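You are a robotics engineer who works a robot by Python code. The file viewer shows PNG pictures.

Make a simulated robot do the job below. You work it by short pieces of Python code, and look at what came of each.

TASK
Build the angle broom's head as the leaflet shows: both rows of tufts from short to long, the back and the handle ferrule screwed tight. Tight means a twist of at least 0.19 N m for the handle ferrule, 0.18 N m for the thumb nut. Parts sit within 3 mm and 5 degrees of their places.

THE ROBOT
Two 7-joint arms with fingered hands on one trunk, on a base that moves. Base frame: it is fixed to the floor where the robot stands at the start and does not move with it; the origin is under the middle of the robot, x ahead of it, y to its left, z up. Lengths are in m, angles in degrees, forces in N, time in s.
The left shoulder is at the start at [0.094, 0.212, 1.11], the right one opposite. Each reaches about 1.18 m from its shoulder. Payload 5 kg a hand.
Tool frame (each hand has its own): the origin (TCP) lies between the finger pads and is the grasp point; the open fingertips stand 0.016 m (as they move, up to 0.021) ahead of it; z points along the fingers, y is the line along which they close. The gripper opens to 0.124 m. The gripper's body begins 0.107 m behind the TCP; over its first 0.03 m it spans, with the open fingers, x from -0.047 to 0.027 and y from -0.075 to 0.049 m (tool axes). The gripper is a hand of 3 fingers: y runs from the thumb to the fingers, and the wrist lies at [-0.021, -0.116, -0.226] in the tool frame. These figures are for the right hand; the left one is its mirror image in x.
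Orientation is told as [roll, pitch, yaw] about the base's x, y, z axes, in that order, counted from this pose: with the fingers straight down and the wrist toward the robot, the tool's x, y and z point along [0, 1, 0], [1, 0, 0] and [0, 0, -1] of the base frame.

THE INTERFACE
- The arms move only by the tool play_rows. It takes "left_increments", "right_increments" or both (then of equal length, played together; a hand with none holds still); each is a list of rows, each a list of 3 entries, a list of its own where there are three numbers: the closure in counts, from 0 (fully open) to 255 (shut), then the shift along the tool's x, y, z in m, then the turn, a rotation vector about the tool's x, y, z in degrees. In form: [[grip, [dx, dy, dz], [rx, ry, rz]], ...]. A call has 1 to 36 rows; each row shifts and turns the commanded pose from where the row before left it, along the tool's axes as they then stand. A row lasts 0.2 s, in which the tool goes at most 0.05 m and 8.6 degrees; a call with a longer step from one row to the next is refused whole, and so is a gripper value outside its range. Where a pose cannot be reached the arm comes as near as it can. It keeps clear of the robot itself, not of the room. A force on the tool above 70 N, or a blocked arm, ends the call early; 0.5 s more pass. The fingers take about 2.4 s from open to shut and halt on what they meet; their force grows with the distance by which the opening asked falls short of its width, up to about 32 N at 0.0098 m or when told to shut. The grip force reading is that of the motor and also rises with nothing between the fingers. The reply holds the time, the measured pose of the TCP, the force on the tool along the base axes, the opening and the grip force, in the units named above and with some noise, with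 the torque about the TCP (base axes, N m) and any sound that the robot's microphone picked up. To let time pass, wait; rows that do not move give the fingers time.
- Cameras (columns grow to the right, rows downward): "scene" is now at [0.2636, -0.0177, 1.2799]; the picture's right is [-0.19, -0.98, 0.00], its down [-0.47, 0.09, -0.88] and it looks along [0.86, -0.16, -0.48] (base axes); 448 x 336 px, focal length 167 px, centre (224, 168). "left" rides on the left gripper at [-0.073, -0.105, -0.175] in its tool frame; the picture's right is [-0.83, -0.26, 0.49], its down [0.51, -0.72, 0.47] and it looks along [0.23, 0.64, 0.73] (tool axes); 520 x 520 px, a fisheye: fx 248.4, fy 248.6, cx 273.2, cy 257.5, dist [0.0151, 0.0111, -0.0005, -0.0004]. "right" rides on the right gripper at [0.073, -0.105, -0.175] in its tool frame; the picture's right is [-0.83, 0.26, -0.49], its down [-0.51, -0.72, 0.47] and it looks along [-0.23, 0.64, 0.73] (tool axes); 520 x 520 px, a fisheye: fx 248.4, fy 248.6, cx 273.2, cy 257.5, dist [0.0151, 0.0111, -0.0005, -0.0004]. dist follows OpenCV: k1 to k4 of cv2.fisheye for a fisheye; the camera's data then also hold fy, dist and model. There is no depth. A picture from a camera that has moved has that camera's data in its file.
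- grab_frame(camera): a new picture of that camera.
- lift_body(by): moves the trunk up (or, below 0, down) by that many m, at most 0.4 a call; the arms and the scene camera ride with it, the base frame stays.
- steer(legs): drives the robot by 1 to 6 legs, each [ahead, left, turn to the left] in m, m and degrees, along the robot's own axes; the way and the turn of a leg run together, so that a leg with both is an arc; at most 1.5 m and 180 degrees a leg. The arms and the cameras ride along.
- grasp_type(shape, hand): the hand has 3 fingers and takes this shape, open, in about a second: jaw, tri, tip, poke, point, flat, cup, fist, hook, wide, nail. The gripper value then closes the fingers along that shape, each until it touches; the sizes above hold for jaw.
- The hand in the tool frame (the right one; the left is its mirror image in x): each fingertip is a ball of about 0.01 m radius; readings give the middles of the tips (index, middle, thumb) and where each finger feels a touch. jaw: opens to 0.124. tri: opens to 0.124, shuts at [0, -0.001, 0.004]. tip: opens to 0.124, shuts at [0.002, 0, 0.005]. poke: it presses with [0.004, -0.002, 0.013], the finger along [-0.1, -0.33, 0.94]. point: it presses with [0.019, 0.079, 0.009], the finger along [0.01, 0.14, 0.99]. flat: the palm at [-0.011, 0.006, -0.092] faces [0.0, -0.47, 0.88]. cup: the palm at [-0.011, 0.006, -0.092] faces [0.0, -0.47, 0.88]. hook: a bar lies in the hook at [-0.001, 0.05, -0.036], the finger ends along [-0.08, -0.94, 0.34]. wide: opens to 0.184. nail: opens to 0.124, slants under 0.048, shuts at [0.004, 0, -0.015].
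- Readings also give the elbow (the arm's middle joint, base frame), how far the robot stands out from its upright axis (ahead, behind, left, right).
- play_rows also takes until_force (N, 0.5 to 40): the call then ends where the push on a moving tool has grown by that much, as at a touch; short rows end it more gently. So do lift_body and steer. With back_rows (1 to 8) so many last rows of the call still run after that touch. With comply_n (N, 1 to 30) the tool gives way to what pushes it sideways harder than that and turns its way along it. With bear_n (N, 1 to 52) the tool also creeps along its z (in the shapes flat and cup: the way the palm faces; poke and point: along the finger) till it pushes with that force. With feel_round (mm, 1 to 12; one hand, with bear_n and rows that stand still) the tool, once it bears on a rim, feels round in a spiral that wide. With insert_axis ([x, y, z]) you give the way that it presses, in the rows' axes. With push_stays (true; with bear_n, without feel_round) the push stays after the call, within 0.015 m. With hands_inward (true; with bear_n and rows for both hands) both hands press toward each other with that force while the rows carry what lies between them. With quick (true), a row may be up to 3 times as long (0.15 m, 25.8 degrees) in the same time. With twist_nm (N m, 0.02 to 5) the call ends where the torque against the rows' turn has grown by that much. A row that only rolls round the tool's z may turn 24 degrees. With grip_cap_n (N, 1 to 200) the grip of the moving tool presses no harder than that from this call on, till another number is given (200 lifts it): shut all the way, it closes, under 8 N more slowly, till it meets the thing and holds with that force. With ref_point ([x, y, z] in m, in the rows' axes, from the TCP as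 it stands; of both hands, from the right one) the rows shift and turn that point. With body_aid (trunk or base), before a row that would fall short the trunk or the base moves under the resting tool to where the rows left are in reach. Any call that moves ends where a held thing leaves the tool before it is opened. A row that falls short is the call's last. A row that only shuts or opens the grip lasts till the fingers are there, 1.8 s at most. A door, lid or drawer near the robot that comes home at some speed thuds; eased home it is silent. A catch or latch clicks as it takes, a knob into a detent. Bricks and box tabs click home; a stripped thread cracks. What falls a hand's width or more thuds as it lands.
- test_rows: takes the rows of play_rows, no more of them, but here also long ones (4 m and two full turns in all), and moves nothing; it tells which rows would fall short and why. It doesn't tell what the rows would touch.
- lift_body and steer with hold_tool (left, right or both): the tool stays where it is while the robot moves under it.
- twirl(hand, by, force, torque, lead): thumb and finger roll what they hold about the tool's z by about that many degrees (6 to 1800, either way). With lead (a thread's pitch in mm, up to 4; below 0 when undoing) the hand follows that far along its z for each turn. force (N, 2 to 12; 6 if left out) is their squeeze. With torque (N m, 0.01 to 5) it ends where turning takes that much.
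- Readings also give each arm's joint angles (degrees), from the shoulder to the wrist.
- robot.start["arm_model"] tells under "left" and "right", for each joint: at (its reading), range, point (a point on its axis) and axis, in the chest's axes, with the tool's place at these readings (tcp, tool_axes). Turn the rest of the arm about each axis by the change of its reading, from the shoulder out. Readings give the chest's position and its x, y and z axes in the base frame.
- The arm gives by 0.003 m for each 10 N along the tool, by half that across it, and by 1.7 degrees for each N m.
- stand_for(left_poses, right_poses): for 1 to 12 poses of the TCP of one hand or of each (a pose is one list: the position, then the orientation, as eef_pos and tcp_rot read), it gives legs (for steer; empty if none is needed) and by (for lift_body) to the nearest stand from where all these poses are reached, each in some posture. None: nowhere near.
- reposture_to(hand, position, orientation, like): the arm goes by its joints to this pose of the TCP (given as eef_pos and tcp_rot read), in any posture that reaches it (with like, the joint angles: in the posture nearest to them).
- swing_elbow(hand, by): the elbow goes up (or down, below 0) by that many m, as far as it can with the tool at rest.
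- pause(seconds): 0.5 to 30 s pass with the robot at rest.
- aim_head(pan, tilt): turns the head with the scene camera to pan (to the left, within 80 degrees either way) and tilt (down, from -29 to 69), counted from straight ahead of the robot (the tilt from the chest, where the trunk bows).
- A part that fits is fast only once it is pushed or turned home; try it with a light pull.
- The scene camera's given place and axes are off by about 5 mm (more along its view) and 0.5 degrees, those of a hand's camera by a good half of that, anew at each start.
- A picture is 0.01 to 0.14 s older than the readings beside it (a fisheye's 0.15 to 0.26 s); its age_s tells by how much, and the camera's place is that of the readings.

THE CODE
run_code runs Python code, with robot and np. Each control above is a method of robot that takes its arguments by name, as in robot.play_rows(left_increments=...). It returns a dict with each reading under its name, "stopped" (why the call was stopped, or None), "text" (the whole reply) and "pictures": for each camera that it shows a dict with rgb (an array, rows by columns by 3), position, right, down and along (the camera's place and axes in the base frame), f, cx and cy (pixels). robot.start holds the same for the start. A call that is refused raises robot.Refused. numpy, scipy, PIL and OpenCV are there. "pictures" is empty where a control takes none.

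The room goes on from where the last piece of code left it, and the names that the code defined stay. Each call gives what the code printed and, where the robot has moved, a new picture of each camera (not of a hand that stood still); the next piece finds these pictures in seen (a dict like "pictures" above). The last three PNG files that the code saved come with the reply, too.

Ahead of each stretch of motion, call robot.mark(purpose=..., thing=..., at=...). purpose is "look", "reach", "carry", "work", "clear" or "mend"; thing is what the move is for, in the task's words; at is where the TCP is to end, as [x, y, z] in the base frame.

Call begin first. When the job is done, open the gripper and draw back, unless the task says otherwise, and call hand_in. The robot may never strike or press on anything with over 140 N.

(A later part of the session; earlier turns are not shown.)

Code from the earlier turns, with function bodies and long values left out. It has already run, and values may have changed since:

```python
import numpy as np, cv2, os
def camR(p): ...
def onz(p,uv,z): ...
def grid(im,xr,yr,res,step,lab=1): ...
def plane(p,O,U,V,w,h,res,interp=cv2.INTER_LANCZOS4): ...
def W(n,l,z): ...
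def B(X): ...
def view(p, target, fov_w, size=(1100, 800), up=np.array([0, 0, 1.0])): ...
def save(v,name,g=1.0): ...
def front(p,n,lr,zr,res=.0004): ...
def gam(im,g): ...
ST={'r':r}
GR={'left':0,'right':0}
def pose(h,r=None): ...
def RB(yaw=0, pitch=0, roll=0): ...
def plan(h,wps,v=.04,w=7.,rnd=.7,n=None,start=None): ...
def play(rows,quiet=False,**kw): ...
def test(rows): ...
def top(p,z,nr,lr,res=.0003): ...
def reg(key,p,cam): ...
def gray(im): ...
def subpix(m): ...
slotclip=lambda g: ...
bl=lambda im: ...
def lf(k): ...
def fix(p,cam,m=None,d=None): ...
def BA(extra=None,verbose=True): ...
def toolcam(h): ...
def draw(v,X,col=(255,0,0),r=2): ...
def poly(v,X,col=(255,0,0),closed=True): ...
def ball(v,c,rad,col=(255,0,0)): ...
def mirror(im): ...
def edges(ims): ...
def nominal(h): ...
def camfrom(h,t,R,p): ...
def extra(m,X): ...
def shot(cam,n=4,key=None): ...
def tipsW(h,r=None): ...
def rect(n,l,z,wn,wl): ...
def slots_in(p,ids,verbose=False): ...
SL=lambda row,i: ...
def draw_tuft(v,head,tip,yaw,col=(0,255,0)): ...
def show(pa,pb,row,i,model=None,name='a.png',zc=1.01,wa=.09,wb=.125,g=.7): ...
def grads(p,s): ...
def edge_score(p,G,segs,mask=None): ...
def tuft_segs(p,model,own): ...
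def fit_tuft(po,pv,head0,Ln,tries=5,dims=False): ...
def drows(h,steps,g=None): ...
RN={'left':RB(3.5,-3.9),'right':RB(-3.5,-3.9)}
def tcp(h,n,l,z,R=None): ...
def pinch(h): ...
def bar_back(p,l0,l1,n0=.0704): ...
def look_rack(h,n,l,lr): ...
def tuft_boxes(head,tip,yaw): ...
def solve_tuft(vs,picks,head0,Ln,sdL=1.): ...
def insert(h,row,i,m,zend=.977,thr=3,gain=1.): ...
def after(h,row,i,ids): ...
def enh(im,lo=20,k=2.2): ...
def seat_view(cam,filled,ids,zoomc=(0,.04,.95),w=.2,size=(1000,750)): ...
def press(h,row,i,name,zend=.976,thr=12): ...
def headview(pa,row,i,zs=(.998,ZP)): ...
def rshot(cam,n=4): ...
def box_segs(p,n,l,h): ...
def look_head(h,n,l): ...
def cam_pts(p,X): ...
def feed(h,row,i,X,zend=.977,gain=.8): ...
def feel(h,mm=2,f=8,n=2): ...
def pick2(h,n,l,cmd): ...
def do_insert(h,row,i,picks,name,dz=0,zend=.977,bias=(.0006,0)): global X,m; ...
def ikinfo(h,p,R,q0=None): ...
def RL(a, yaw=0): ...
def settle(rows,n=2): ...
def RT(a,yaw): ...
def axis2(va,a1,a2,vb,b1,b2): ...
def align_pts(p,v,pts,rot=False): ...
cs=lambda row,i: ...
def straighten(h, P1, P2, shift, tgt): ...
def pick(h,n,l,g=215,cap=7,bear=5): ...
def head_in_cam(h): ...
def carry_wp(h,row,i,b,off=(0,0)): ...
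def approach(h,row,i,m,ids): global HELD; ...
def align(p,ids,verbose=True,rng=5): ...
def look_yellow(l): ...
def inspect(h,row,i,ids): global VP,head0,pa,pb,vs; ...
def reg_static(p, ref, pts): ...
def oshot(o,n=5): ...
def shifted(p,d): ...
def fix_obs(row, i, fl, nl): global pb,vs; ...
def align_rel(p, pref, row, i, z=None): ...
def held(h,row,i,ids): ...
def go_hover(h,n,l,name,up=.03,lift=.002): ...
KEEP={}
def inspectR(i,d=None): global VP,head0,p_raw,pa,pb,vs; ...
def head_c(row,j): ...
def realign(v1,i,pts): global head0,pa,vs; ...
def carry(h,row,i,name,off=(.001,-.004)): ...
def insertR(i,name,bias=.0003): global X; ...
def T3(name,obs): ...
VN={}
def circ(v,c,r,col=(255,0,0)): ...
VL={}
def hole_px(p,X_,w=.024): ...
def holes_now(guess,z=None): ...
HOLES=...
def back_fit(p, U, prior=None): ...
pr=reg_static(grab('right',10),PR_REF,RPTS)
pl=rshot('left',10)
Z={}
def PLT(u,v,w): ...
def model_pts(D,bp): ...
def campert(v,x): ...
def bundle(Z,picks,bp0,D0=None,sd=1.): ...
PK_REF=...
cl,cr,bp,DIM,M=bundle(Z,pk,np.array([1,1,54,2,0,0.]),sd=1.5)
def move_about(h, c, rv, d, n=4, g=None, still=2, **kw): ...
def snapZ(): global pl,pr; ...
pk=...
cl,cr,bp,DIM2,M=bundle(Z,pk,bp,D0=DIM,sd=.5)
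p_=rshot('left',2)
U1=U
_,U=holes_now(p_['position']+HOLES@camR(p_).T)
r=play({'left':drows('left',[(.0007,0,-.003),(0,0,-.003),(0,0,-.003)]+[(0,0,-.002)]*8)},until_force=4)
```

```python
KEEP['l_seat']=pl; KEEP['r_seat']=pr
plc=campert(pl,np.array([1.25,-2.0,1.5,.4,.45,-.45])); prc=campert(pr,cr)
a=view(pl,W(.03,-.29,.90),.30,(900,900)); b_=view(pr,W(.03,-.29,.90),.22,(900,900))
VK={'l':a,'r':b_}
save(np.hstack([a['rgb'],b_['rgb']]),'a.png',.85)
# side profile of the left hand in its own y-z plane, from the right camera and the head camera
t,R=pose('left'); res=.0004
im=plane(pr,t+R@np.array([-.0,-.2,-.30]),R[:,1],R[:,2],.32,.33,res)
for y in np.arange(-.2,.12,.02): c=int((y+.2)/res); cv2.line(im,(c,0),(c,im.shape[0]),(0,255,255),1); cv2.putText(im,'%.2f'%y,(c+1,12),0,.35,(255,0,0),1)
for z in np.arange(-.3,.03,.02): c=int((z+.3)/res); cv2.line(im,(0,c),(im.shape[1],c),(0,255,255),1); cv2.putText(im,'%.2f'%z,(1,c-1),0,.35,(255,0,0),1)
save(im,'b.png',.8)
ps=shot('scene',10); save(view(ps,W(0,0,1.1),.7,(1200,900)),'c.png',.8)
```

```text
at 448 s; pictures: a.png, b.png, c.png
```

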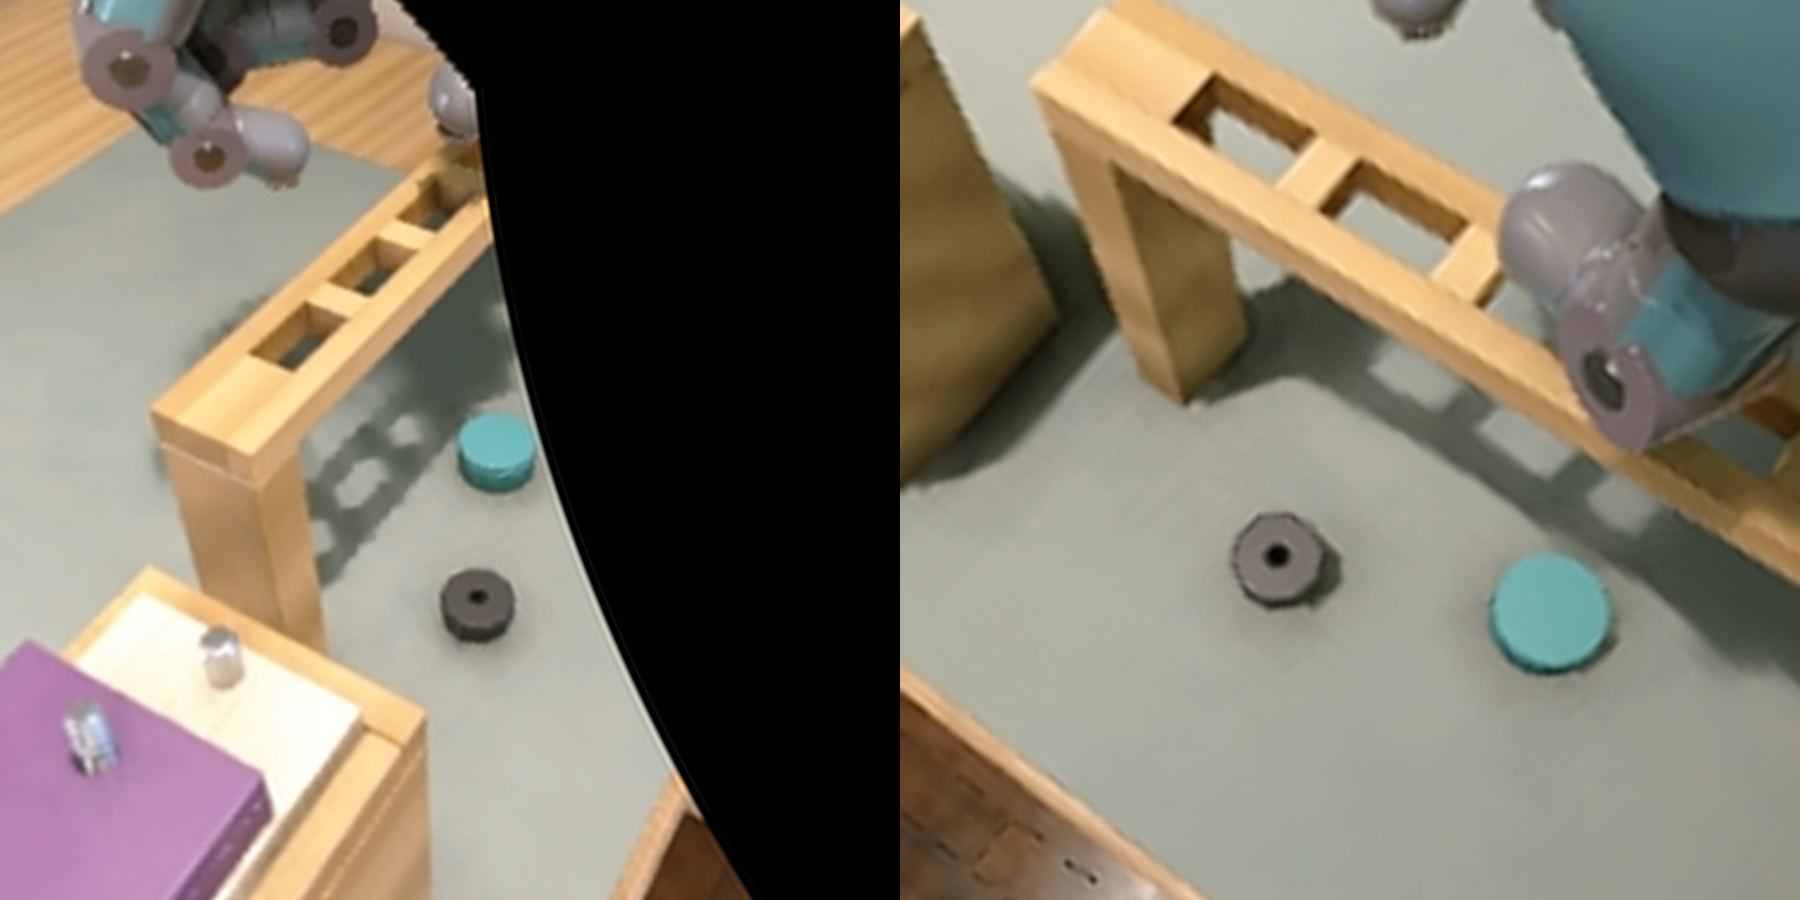

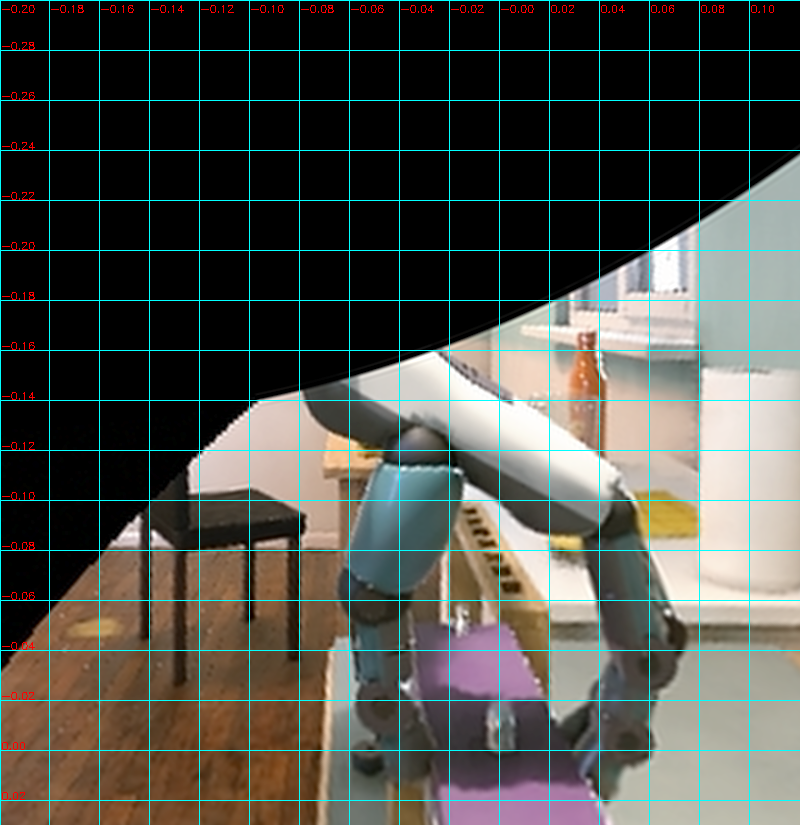

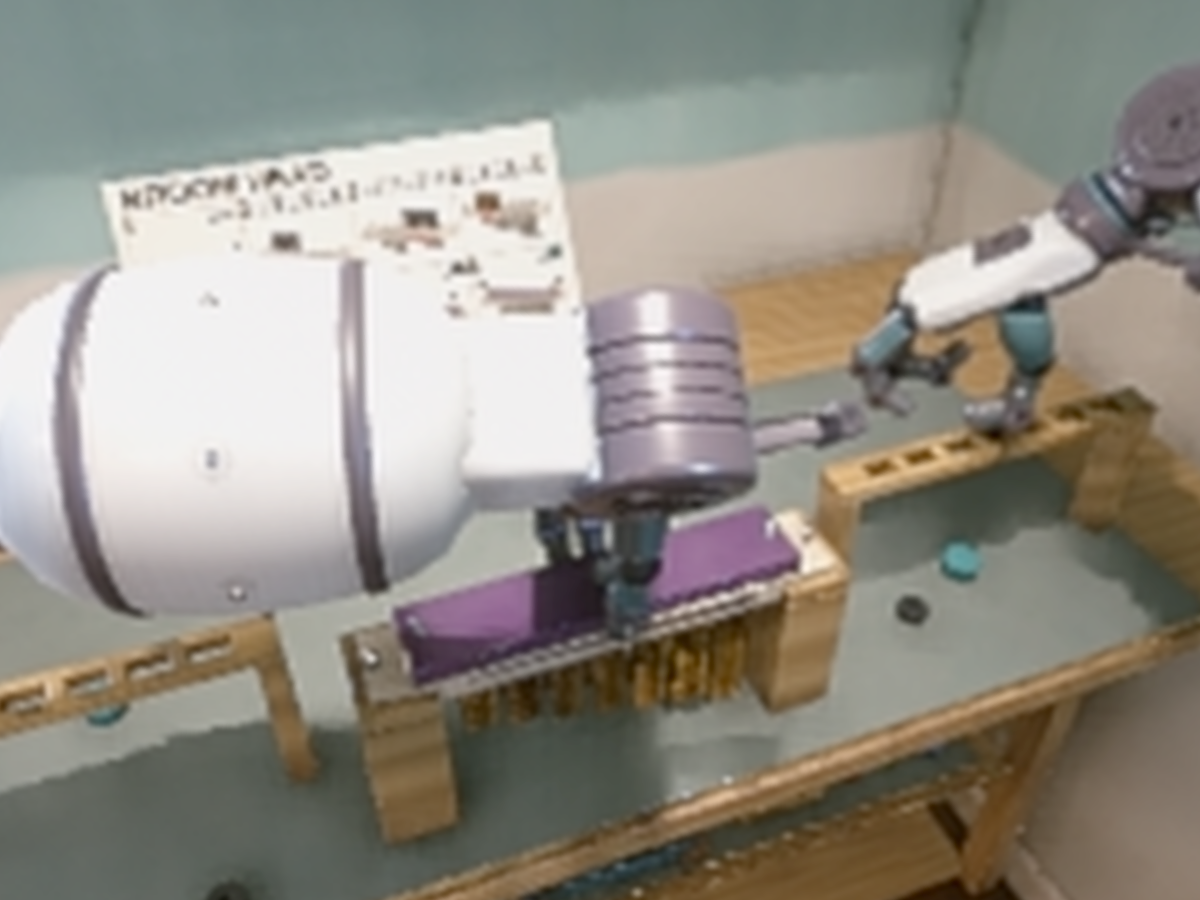

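```python
vl_=campert(VK['l'],np.array([1.25,-2.0,1.5,.4,.45,-.45])); vr_=campert(VK['r'],cr)
NUT_R=T3('nut',[(vl_,(478,597)),(vr_,(377,555))]); CAP_R=T3('cap',[(vl_,(496,442)),(vr_,(651,608))])
T3('bar front corner top',[(vl_,(250,455)),(vr_,(132,82))]); T3('bar front corner bottom',[(vl_,(258,484)),(vr_,(152,125))]); T3('bar far corner',[(vl_,(151,410)),(vr_,(205,8))])
T3('leg foot',[(vr_,(284,403)),(vl_,(325,690))])
for z in (.843,.846): print(z,B(onz(VK['r'],(377,555),z)),B(onz(VK['r'],(651,608),z)))
v=dict(vl_); v['rgb']=gam(VK['l']['rgb'],.7)
for c,r_ in [(NUT_R,.0128),(CAP_R,.0165)]: circ(v,c,r_); circ(v,(c[0],c[1],.8325),r_,(0,255,0))
save(cv2.resize(v['rgb'][380:680,380:600],None,fx=3,fy=3),'a.png')
ims=[]
for k,X_ in [('l_seat',(-.044,.27,.84)),('r_obs',(-.044,.27,.84)),('l_b2',(.145,.34,.84)),('l_b3',(.145,.34,.84)),('r_obs',(.145,.34,.84))]:
    VL[k+str(X_[0])]=view(KEEP[k],W(*X_),.08,(320,320)); ims.append(gam(VL[k+str(X_[0])]['rgb'],.6))
save(np.hstack(ims),'b.png')
```

```text
nut [   8.4 -278.1  844.4] [[0.3, 0.1], [0.2, -0.4]]
cap [  39.7 -350.7  842.2] [[0.6, 0.3], [0.4, -0.9]]
bar front corner top [  34.8 -206.1  971.2] [[-0.6, -0.4], [-0.3, 0.8]]
bar front corner bottom [  35.  -207.6  958.7] [[0.8, 0.6], [0.4, -1.1]]
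bar far corner [  61.5 -205.1  971.7] [[9.2, 7.0], [3.8, -13.2]]
leg foot [  36.  -223.6  835.6] [[2.7, -5.8], [5.1, 2.8]]
0.843 [ 0.0106 -0.2779  0.843 ] [ 0.0411 -0.3508  0.843 ]
0.846 [ 0.0099 -0.2786  0.846 ] [ 0.0402 -0.3508  0.846 ]
at 448 s; pictures: a.png, b.png
```

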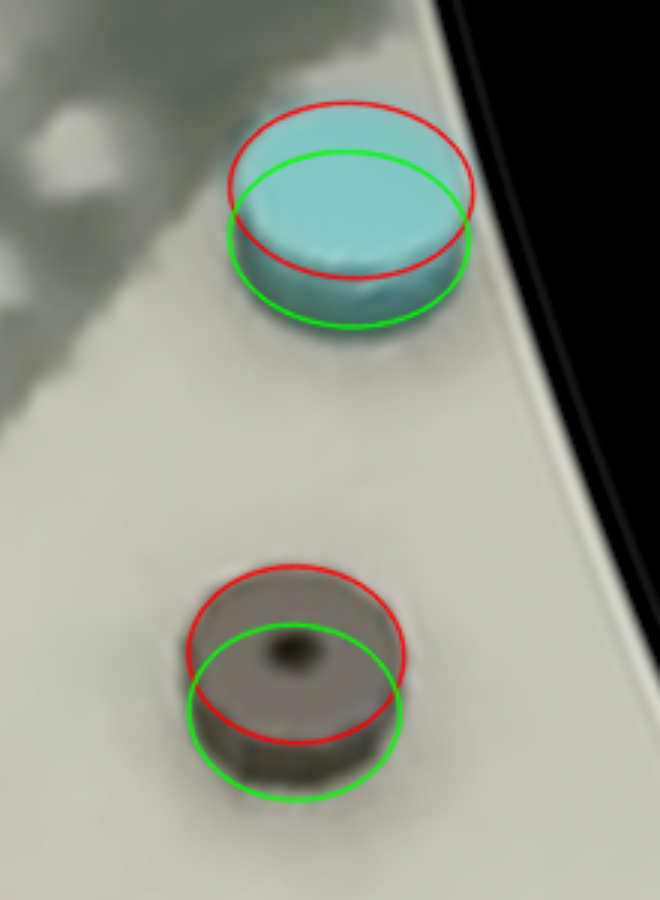

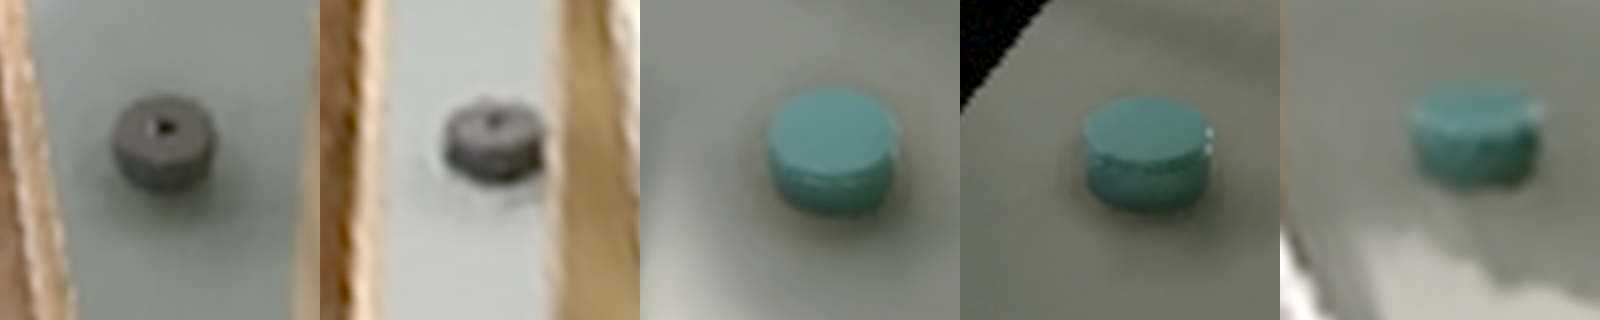

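```python
NUT_L=T3('left nut',[(VL['l_seat-0.044'],(166,128)),(VL['l_obs'],(225,243))])
CAP_L=T3('left cap',[(VL['l_b20.145'],(191,128)),(VL['l_b30.145'],(187,130)),(VL['r_obs0.145'],(196,112))])
t,R=pose('left'); b=B(t)
robot.mark(purpose='clear',thing='the back',at=W(b[0],b[1]+.01,1.04).tolist())
rows=drows('left',[(0,0,0)],128)+plan('left',[(W(b[0],b[1],1.015),R,122,.012),(W(b[0],b[1]+.012,1.04),R,110,.018)],rnd=.5)
for x in rows[1:]: x[0]=min(x[0],126)
r=play({'left':rows})
robot.mark(purpose='reach',thing='the thumb nuts',at=tcp('left',NUT_L[0],NUT_L[1],.845).tolist())
r=robot.grasp_type(shape='nail',hand='left'); ST['r']=r; GR['left']=0
wpL=[(W(-.02,.14,1.04),RN['left'],110,.035),(tcp('left',-.052,.262,1.01),RN['left'],178,.035),(tcp('left',-.05,.27,.93),RN['left'],178,.03),(tcp('left',NUT_L[0],NUT_L[1],.875),RN['left'],178,.018)]
wpR=[(W(-.03,-.30,.997),RB(25),178,.03),(tcp('right',-.065,-.305,.975),RN['right'],172,.03),(tcp('right',-.062,-.308,.90),RN['right'],172,.025),(tcp('right',-.055,-.308,.865),RN['right'],172,.015)]
a=plan('left',wpL); b_=plan('right',wpR); n_=max(len(a),len(b_)); rows={'left':settle(plan('left',wpL,n=n_),2),'right':settle(plan('right',wpR,n=n_),2)}
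t_=robot.test_rows(left_increments=rows['left'],right_increments=rows['right'])['text']; print(n_,t_)
if t_.startswith('every'):
    r=play(rows); print(r['left_fingertips'],r['right_fingertips'])
    pl=rshot('left',8); pr=rshot('right',8)
    va=view(pl,W(*NUT_L),.09,(800,800)); vb=view(pr,W(*NUT_R),.09,(800,800))
    save(np.hstack([va['rgb'],vb['rgb']]),'a.png',.7)
```

```text
left nut [-42.1 273.6 847.3] [[-0.8, -0.0], [-1.2, 0.3]]
left cap [152.5 336.3 853.1] [[-0.2, 4.9], [3.1, -6.7], [-2.6, 2.4]]
t 451.9 stopped: None
left B [0.0036 0.0105 1.0398] rot [-0.2, -0.1, 13.2] F [0.0, 0.2, 0.0] M [0.0, 0.01, 0.0] w 0.0686 ff 0.0 elb [-0.05  0.47  1.26] q [108, 22, -89, 112, 50, -99, 100]
  > left joints allow a turn about the tool's z of: [260.0, -80.0]
18 every row is in reach
left fingertips at the last pose, as now bent (base frame): [[0.788, -0.032, 0.86], [0.709, -0.041, 0.91], [0.651, -0.071, 0.852]]
right fingertips at the last pose, as now bent (base frame): [[0.858, -0.623, 0.866], [0.825, -0.646, 0.907], [0.801, -0.633, 0.865]]
t 457.1 stopped: None
left B [-0.0393  0.278   0.8582] rot [-0.4, -4.0, 15.7] F [0.0, 0.7, 0.1] M [0.01, 0.02, 0.02] w 0.0373 ff 0.3 elb [-0.17  0.73  1.19] q [94, 55, -103, 133, 22, -86, 105]
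right B [-0.0549 -0.3119  0.8491] rot [0.0, -3.9, 8.9] F [0.0, 0.5, 0.9] M [0.0, 0.0, 0.02] w 0.0395 ff 0.0 elb [-0.6  -0.45  1.13] q [49, 70, -43, 110, 47, -46, 34]
  > left joints allow a turn about the tool's z of: [80.0, -70.0]
  > right joints allow a turn about the tool's z of: [140.0, -190.0]
[[-0.0036, 0.0292, -0.0153], [0.0135, -0.0041, -0.0578], [-0.0037, -0.0284, -0.0167]] [[0.0039, 0.0297, -0.0139], [-0.0126, -0.005, -0.057], [0.0024, -0.0317, -0.0168]]
at 457 s; pictures: scene, right, left, a.png
```

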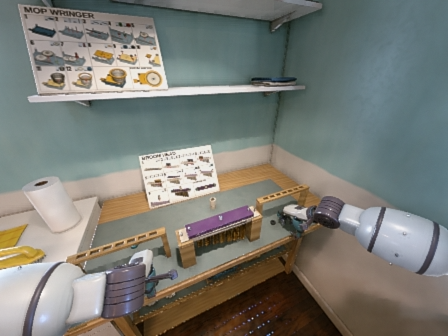

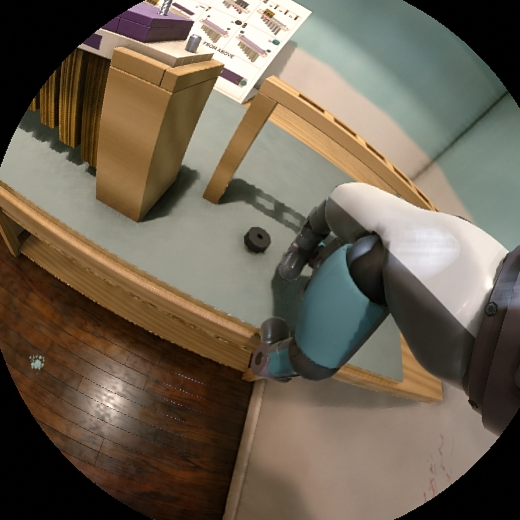

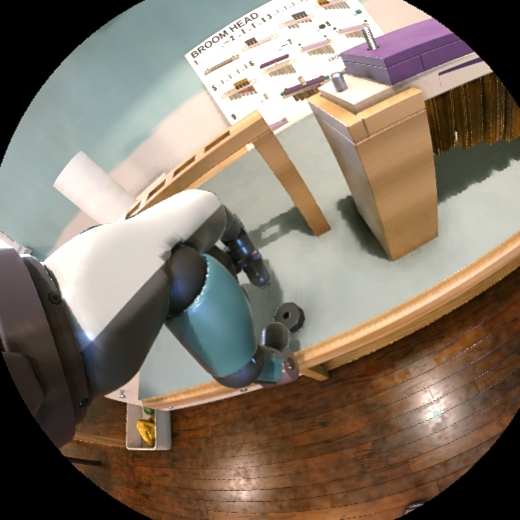

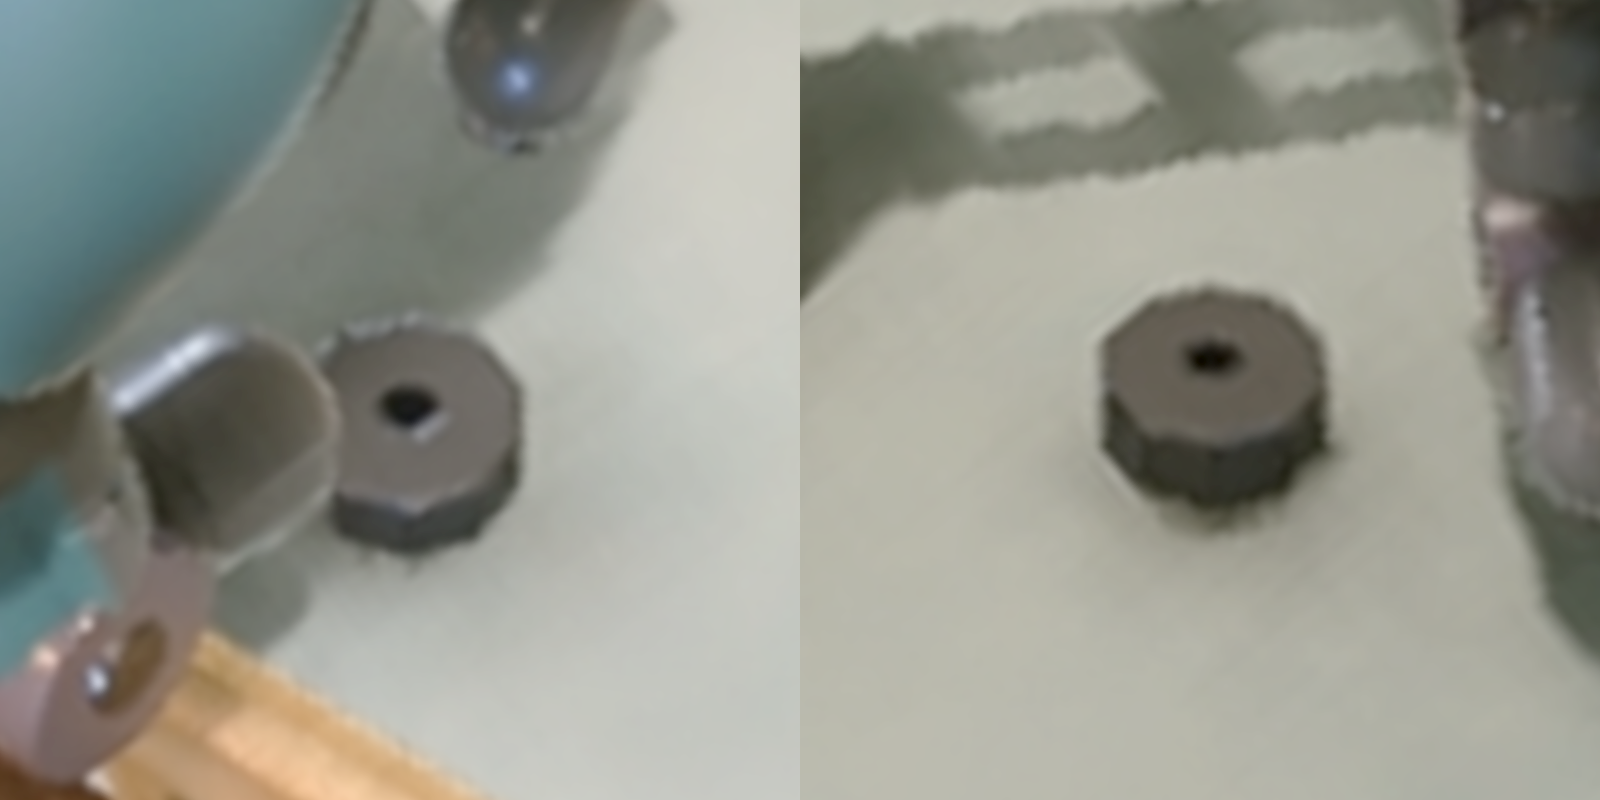

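```python
KEEP['l_n0']=pl; KEEP['r_n0']=pr
NUT_L2=T3('left',[(va,(408,405)),(VL['l_obs'],(225,243)),(VL['l_seat-0.044'],(166,128))])
NUT_R2=T3('right',[(vb,(412,357)),(VK['r'],(377,555)),(VN['r_y7'],(285,199)),(VN['r_y4'],(351,296))])
for z in (.843,.846,.849): print(z,B(onz(va,(408,405),z)),B(onz(vb,(412,357),z)))
print(pinch('left'),pinch('right'))
a=top(pl,.847,(-.07,-.015),(.245,.30),.0001); b_=top(pr,.847,(-.02,.035),(-.305,-.25),.0001)
save(np.hstack([grid(gam(a,.7),(-.07,-.015),(.245,.30),.0001,.005),grid(gam(b_,.7),(-.02,.035),(-.305,-.25),.0001,.005)]),'a.png')
ps=shot('scene',12)
f1=front(pl,-.017,(-.13,.13),(.83,1.01),.0004); f2=front(pr,-.017,(-.13,.13),(.83,1.01),.0004); f3=front(ps,-.017,(-.13,.13),(.83,1.01),.0004)
save(np.vstack([np.hstack([f1,f2]),np.hstack([f3,f3*0])]),'b.png',.6)
```

```text
left [-42.1 273.2 847.2] [[-4.9, -3.0], [-2.4, -1.9], [-0.4, 1.3]]
right [   9.4 -278.8  849.8] [[-8.0, -0.1], [-1.2, -2.0], [5.8, 2.1], [2.4, -0.1]]
0.843 [-0.0396  0.2742  0.843 ] [ 0.0166 -0.2816  0.843 ]
0.846 [-0.0414  0.273   0.846 ] [ 0.0133 -0.2807  0.846 ]
0.849 [-0.0432  0.2718  0.849 ] [ 0.0101 -0.2799  0.849 ]
[-0.0402  0.2741  0.8736] [-0.0557 -0.3078  0.8645]
at 457 s; pictures: a.png, b.png
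```

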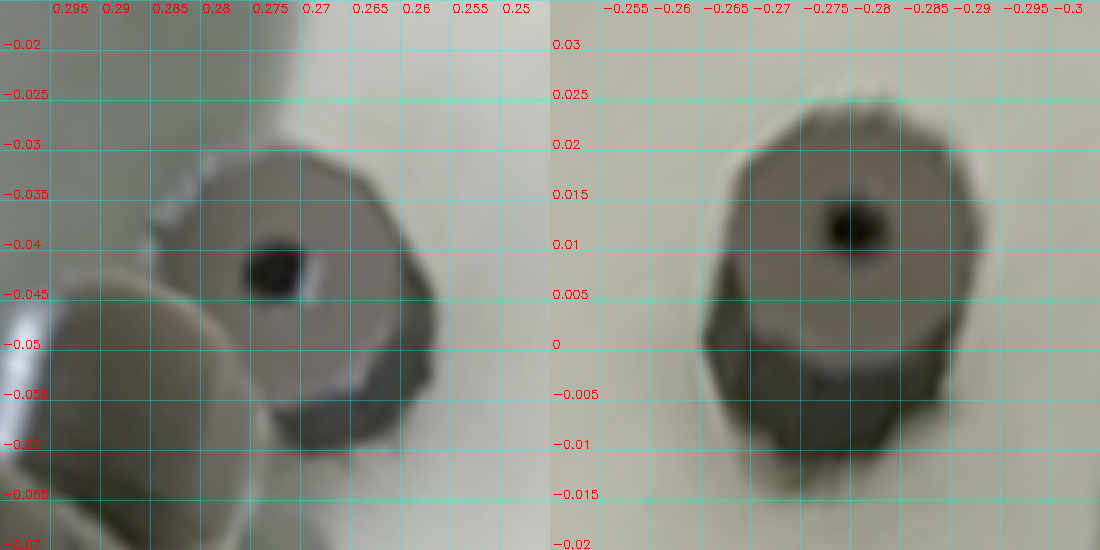

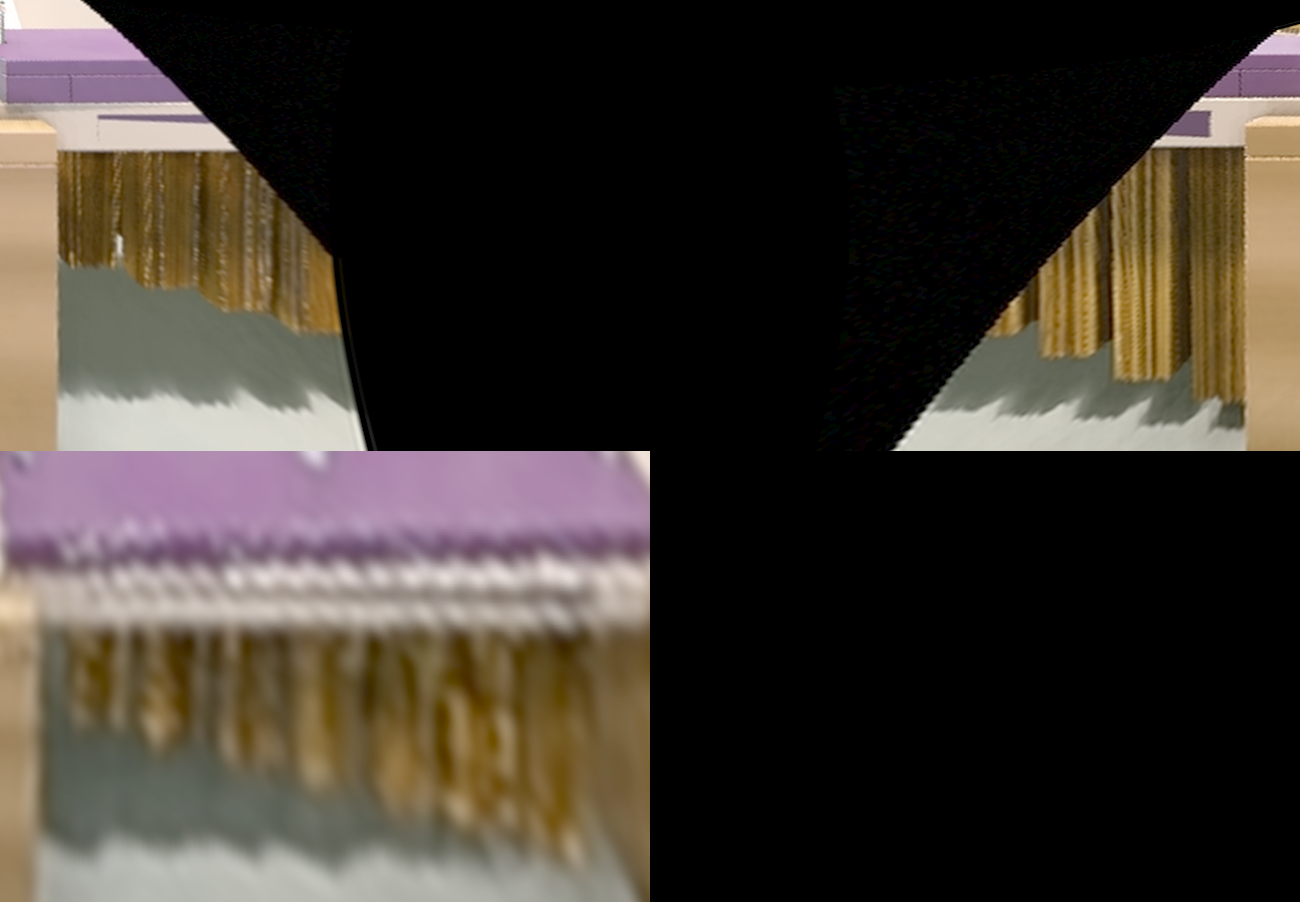

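```python
robot.mark(purpose='reach',thing='the thumb nuts',at=tcp('right',.0105,-.28,.843).tolist())
R_=RN['right']
wpR=[(tcp('right',-.03,-.310,.851),R_,172,.012),(tcp('right',-.012,-.310,.8475),R_,172,.01)]
wpL=[(tcp('left',-.0424,.2725,.862),RN['left'],178,.006),(tcp('left',-.0424,.2725,.853),RN['left'],180,.005)]
n_=len(plan('right',wpR,rnd=.5))
r=play({'right':plan('right',wpR,rnd=.5),'left':plan('left',wpL,rnd=.5,n=n_)})
wpR=[(tcp('right',.007,-.309,.847),R_,172,.005),(tcp('right',.0095,-.298,.847),R_,172,.005),(tcp('right',.0100,-.2805,.847),R_,175,.005)]
r=play({'right':settle(plan('right',wpR,rnd=.4),1)},until_force=3)
print(pinch('left'),pinch('right'))
pl=rshot('left',6); pr=rshot('right',6)
va=view(pl,W(*NUT_L2),.08,(800,800)); vb=view(pr,W(*NUT_R2),.08,(800,800))
save(np.hstack([va['rgb'],vb['rgb']]),'a.png',.7)
save(view(shot('scene',8),W(.02,-.28,.92),.3,(800,800)),'b.png',.8)
```

```text
t 459.1 stopped: None
right B [-0.0124 -0.3129  0.8332] rot [0.1, -3.9, 8.9] F [0.0, 0.9, -0.2] M [0.01, 0.0, -0.01] w 0.0395 ff 0.1 elb [-0.57 -0.43  1.1 ] q [53, 64, -44, 103, 47, -48, 29]
left B [-0.0405  0.2771  0.8381] rot [0.3, -3.8, 16.1] F [0.5, -1.1, -0.5] M [-0.01, 0.0, -0.02] w 0.0373 ff 0.0 elb [-0.17  0.72  1.18] q [92, 53, -104, 131, 21, -86, 105]
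  > left joints allow a turn about the tool's z of: [80.0, -70.0]
  > right joints allow a turn about the tool's z of: [140.0, -190.0]
t 461.9 stopped: None
right B [ 0.0133 -0.2862  0.8318] rot [0.0, -3.9, 8.9] F [0.4, -0.3, 0.7] M [-0.01, 0.01, -0.01] w 0.0395 ff 0.0 elb [-0.55 -0.42  1.08] q [55, 59, -44, 102, 44, -51, 30]
  > right joints allow a turn about the tool's z of: [140.0, -190.0]
[-0.0414  0.273   0.853 ] [ 0.0125 -0.2822  0.8472]
at 462 s; pictures: scene, right, left, a.png, b.png
```

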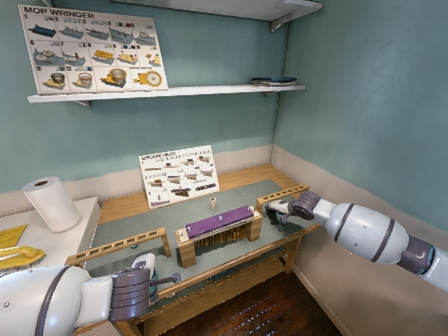

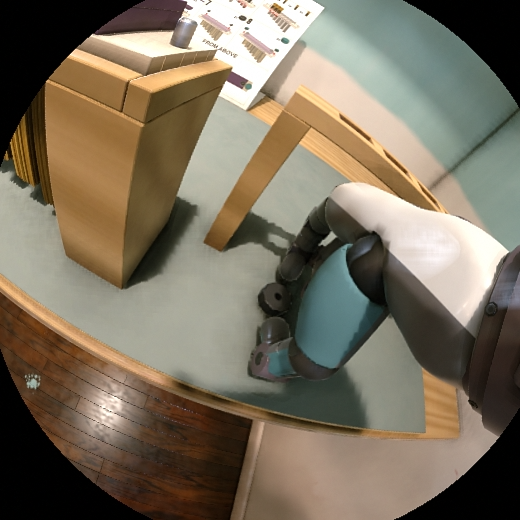

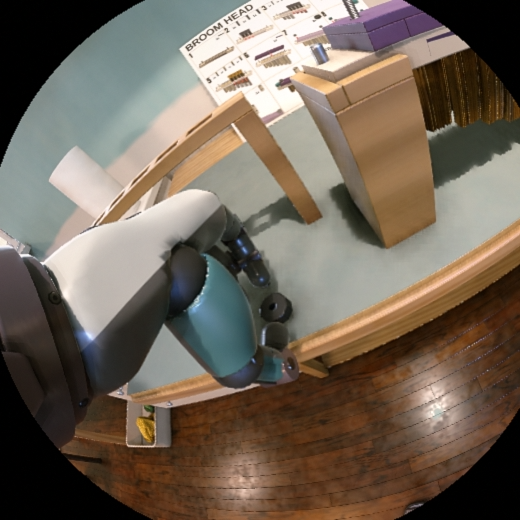

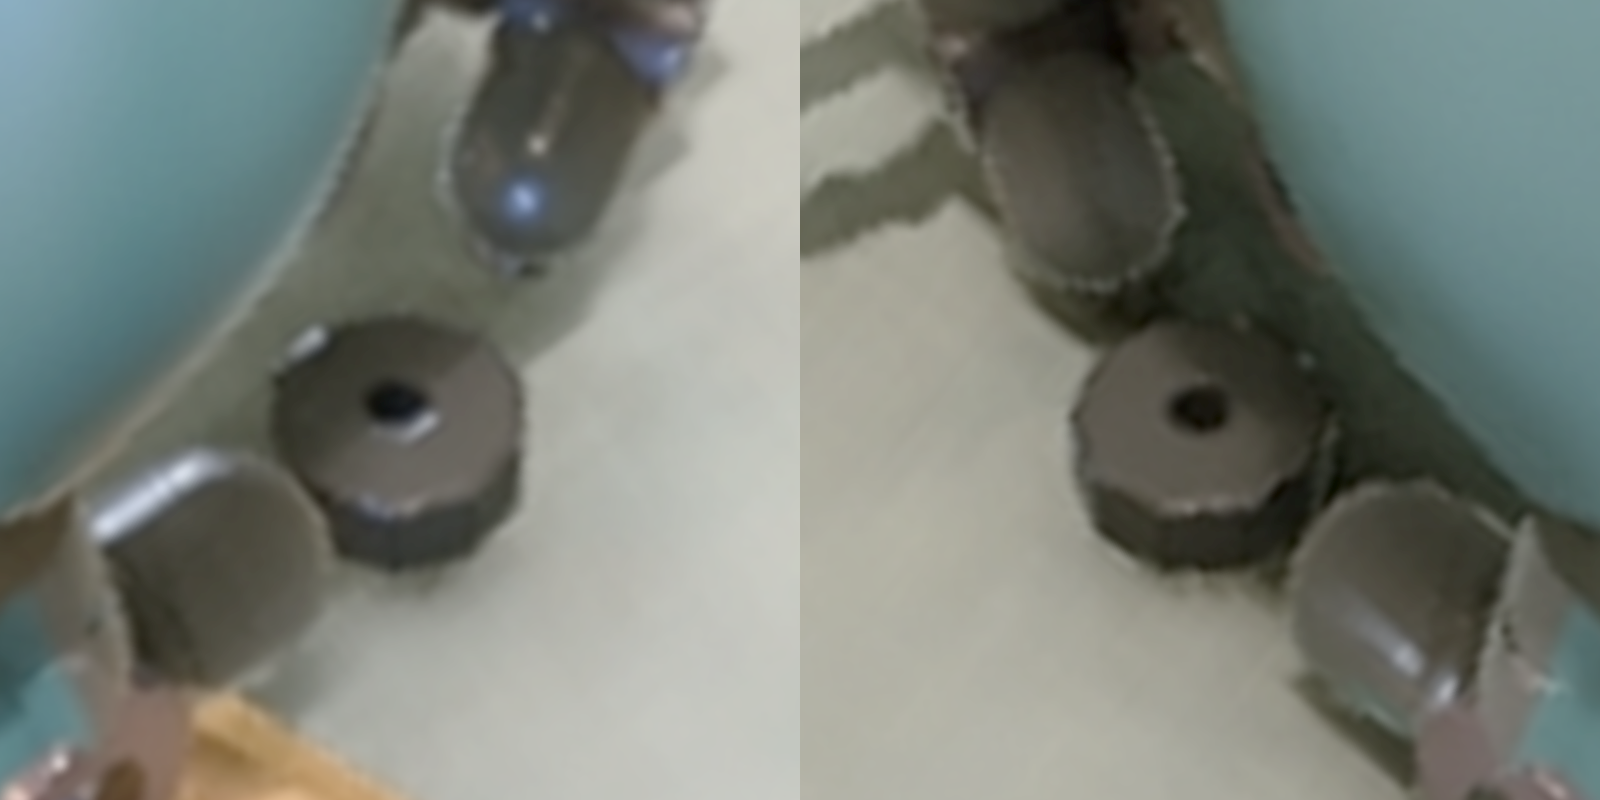

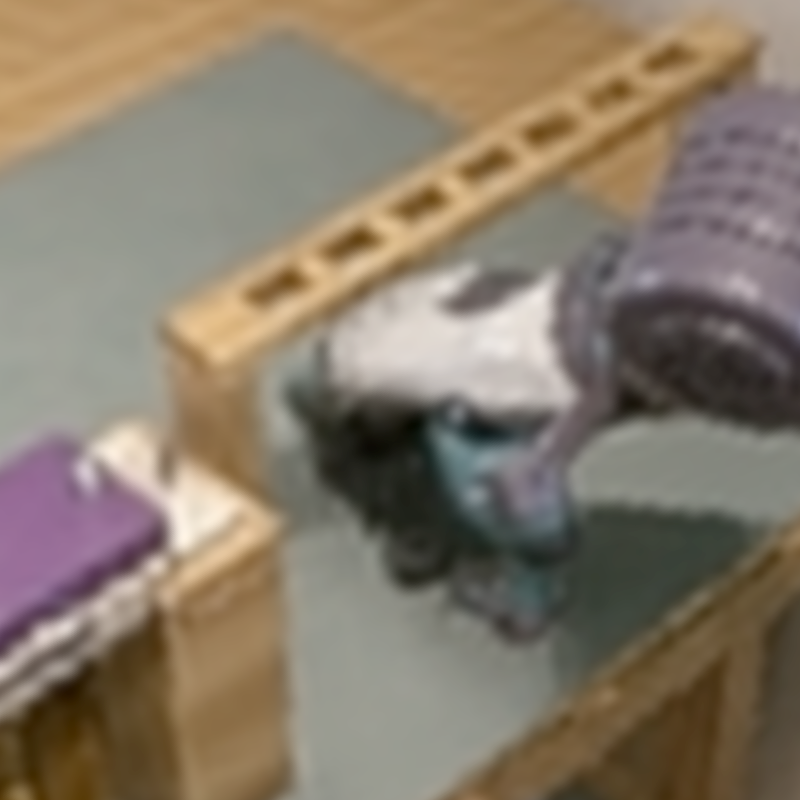

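```python
ZN=.8485
nL=B(onz(va,(398,403),ZN)); nR=B(onz(vb,(400,408),ZN)); print(nL,nR)
def down_pinch(h,n,l,g,zs=.8325,cap=8,bear=3,gain=.8):
    b=pinch(h); dn,dl=gain*(n-b[0]),gain*(l-b[1]); dz=zs+.0125-b[2]; k=max(2,int(np.ceil(-dz/.004)))
    steps=[(dn/2 if i<2 else 0,dl/2 if i<2 else 0,dz/k) for i in range(k)]+[(0,0,-.0015)]*5
    r=play({h:drows(h,steps,g)},until_force=3); print('pinch',pinch(h)); z=pinch(h)[2]
    if not r['stopped'] or z>zs+.0135: print('CHECK'); return False
    r=play({h:[[255,[0,0,0],[0,0,0]]]},grip_cap_n=cap,bear_n=bear); print('pinch',pinch(h),r[h+'_fingertips']); return True
okR=down_pinch('right',nR[0],nR[1],184)
okL=down_pinch('left',nL[0],nL[1],184)
pl=rshot('left',6); pr=rshot('right',6)
va=view(pl,W(*NUT_L2),.07,(800,800)); vb=view(pr,W(*NUT_R2),.07,(800,800))
save(np.hstack([va['rgb'],vb['rgb']]),'a.png',.7)
```

```text
[-0.0434  0.2725  0.8485] [ 0.0095 -0.2789  0.8485]
t 463.5 stopped: stopped in row 5 (right hand): the force on the tool changed by as much as was asked; the commanded pose now lies on the row's line, as far along as the tool got
right B [ 0.01   -0.2837  0.8293] rot [0.2, -3.7, 8.8] F [-0.4, 0.6, 0.1] M [-0.03, 0.02, -0.03] w 0.0343 ff 0.1 elb [-0.55 -0.42  1.08] q [55, 60, -45, 102, 44, -51, 31]
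  > right_touch: [-, -, [0.0033, -0.0292, -0.0052]]
  > right joints allow a turn about the tool's z of: [90.0, -190.0]
  > stopped in row 5 (right hand): the force on the tool changed by as much as was asked; the commanded pose now lies on the row's line, as far along as the tool got
pinch [ 0.0093 -0.2797  0.8447]
t 465.4 stopped: None
right B [ 0.0107 -0.2819  0.8276] rot [0.1, -3.9, 8.9] F [-0.7, -0.4, 5.0] M [0.01, 0.09, 0.0] w 0.0227 ff 7.9 elb [-0.54 -0.42  1.08] q [55, 60, -45, 102, 44, -50, 31]
  > right_touch: [[0.0049, 0.0127, -0.016], -, [0.0034, -0.0175, -0.0138]]
  > right joints allow a turn about the tool's z of: [140.0, -190.0]
pinch [ 0.0099 -0.2778  0.843 ] [[0.005, 0.0201, -0.0153], [-0.0127, -0.0045, -0.0689], [0.0029, -0.0231, -0.0171]]
t 467.2 stopped: stopped in row 7 (left hand): the force on the tool changed by as much as was asked; the commanded pose now lies on the row's line, as far along as the tool got
left B [-0.0413  0.2763  0.8279] rot [0.3, -3.7, 16.1] F [1.1, -0.1, 1.3] M [-0.01, 0.05, 0.01] w 0.0349 ff 0.1 elb [-0.16  0.71  1.17] q [91, 53, -104, 131, 20, -86, 106]
  > left_touch: [-, -, [-0.0033, -0.0289, -0.0063]]
  > right_touch: [[0.0056, 0.0129, -0.0161], -, [0.0047, -0.015, -0.0155]]
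  > left joints allow a turn about the tool's z of: [80.0, -70.0]
  > stopped in row 7 (left hand): the force on the tool changed by as much as was asked; the commanded pose now lies on the row's line, as far along as the tool got
pinch [-0.0421  0.2722  0.8432]
t 469.1 stopped: None
left B [-0.0413  0.276   0.8271] rot [0.3, -3.7, 16.1] F [-2.0, -1.4, 4.7] M [-0.06, 0.07, -0.03] w 0.022 ff 7.9 elb [-0.17  0.71  1.17] q [91, 53, -104, 130, 19, -85, 106]
  > left_touch: [[-0.005, 0.0113, -0.0152], -, [-0.0051, -0.0178, -0.0137]]
  > right_touch: [[0.0049, 0.0127, -0.0161], -, [0.0051, -0.0151, -0.0161]]
  > left joints allow a turn about the tool's z of: [80.0, -70.0]
pinch [-0.042   0.2719  0.8424] [[-0.0048, 0.0178, -0.0139], [0.0131, -0.0054, -0.0678], [-0.0033, -0.0234, -0.0172]]
at 469 s; pictures: scene, right, left, a.png
```

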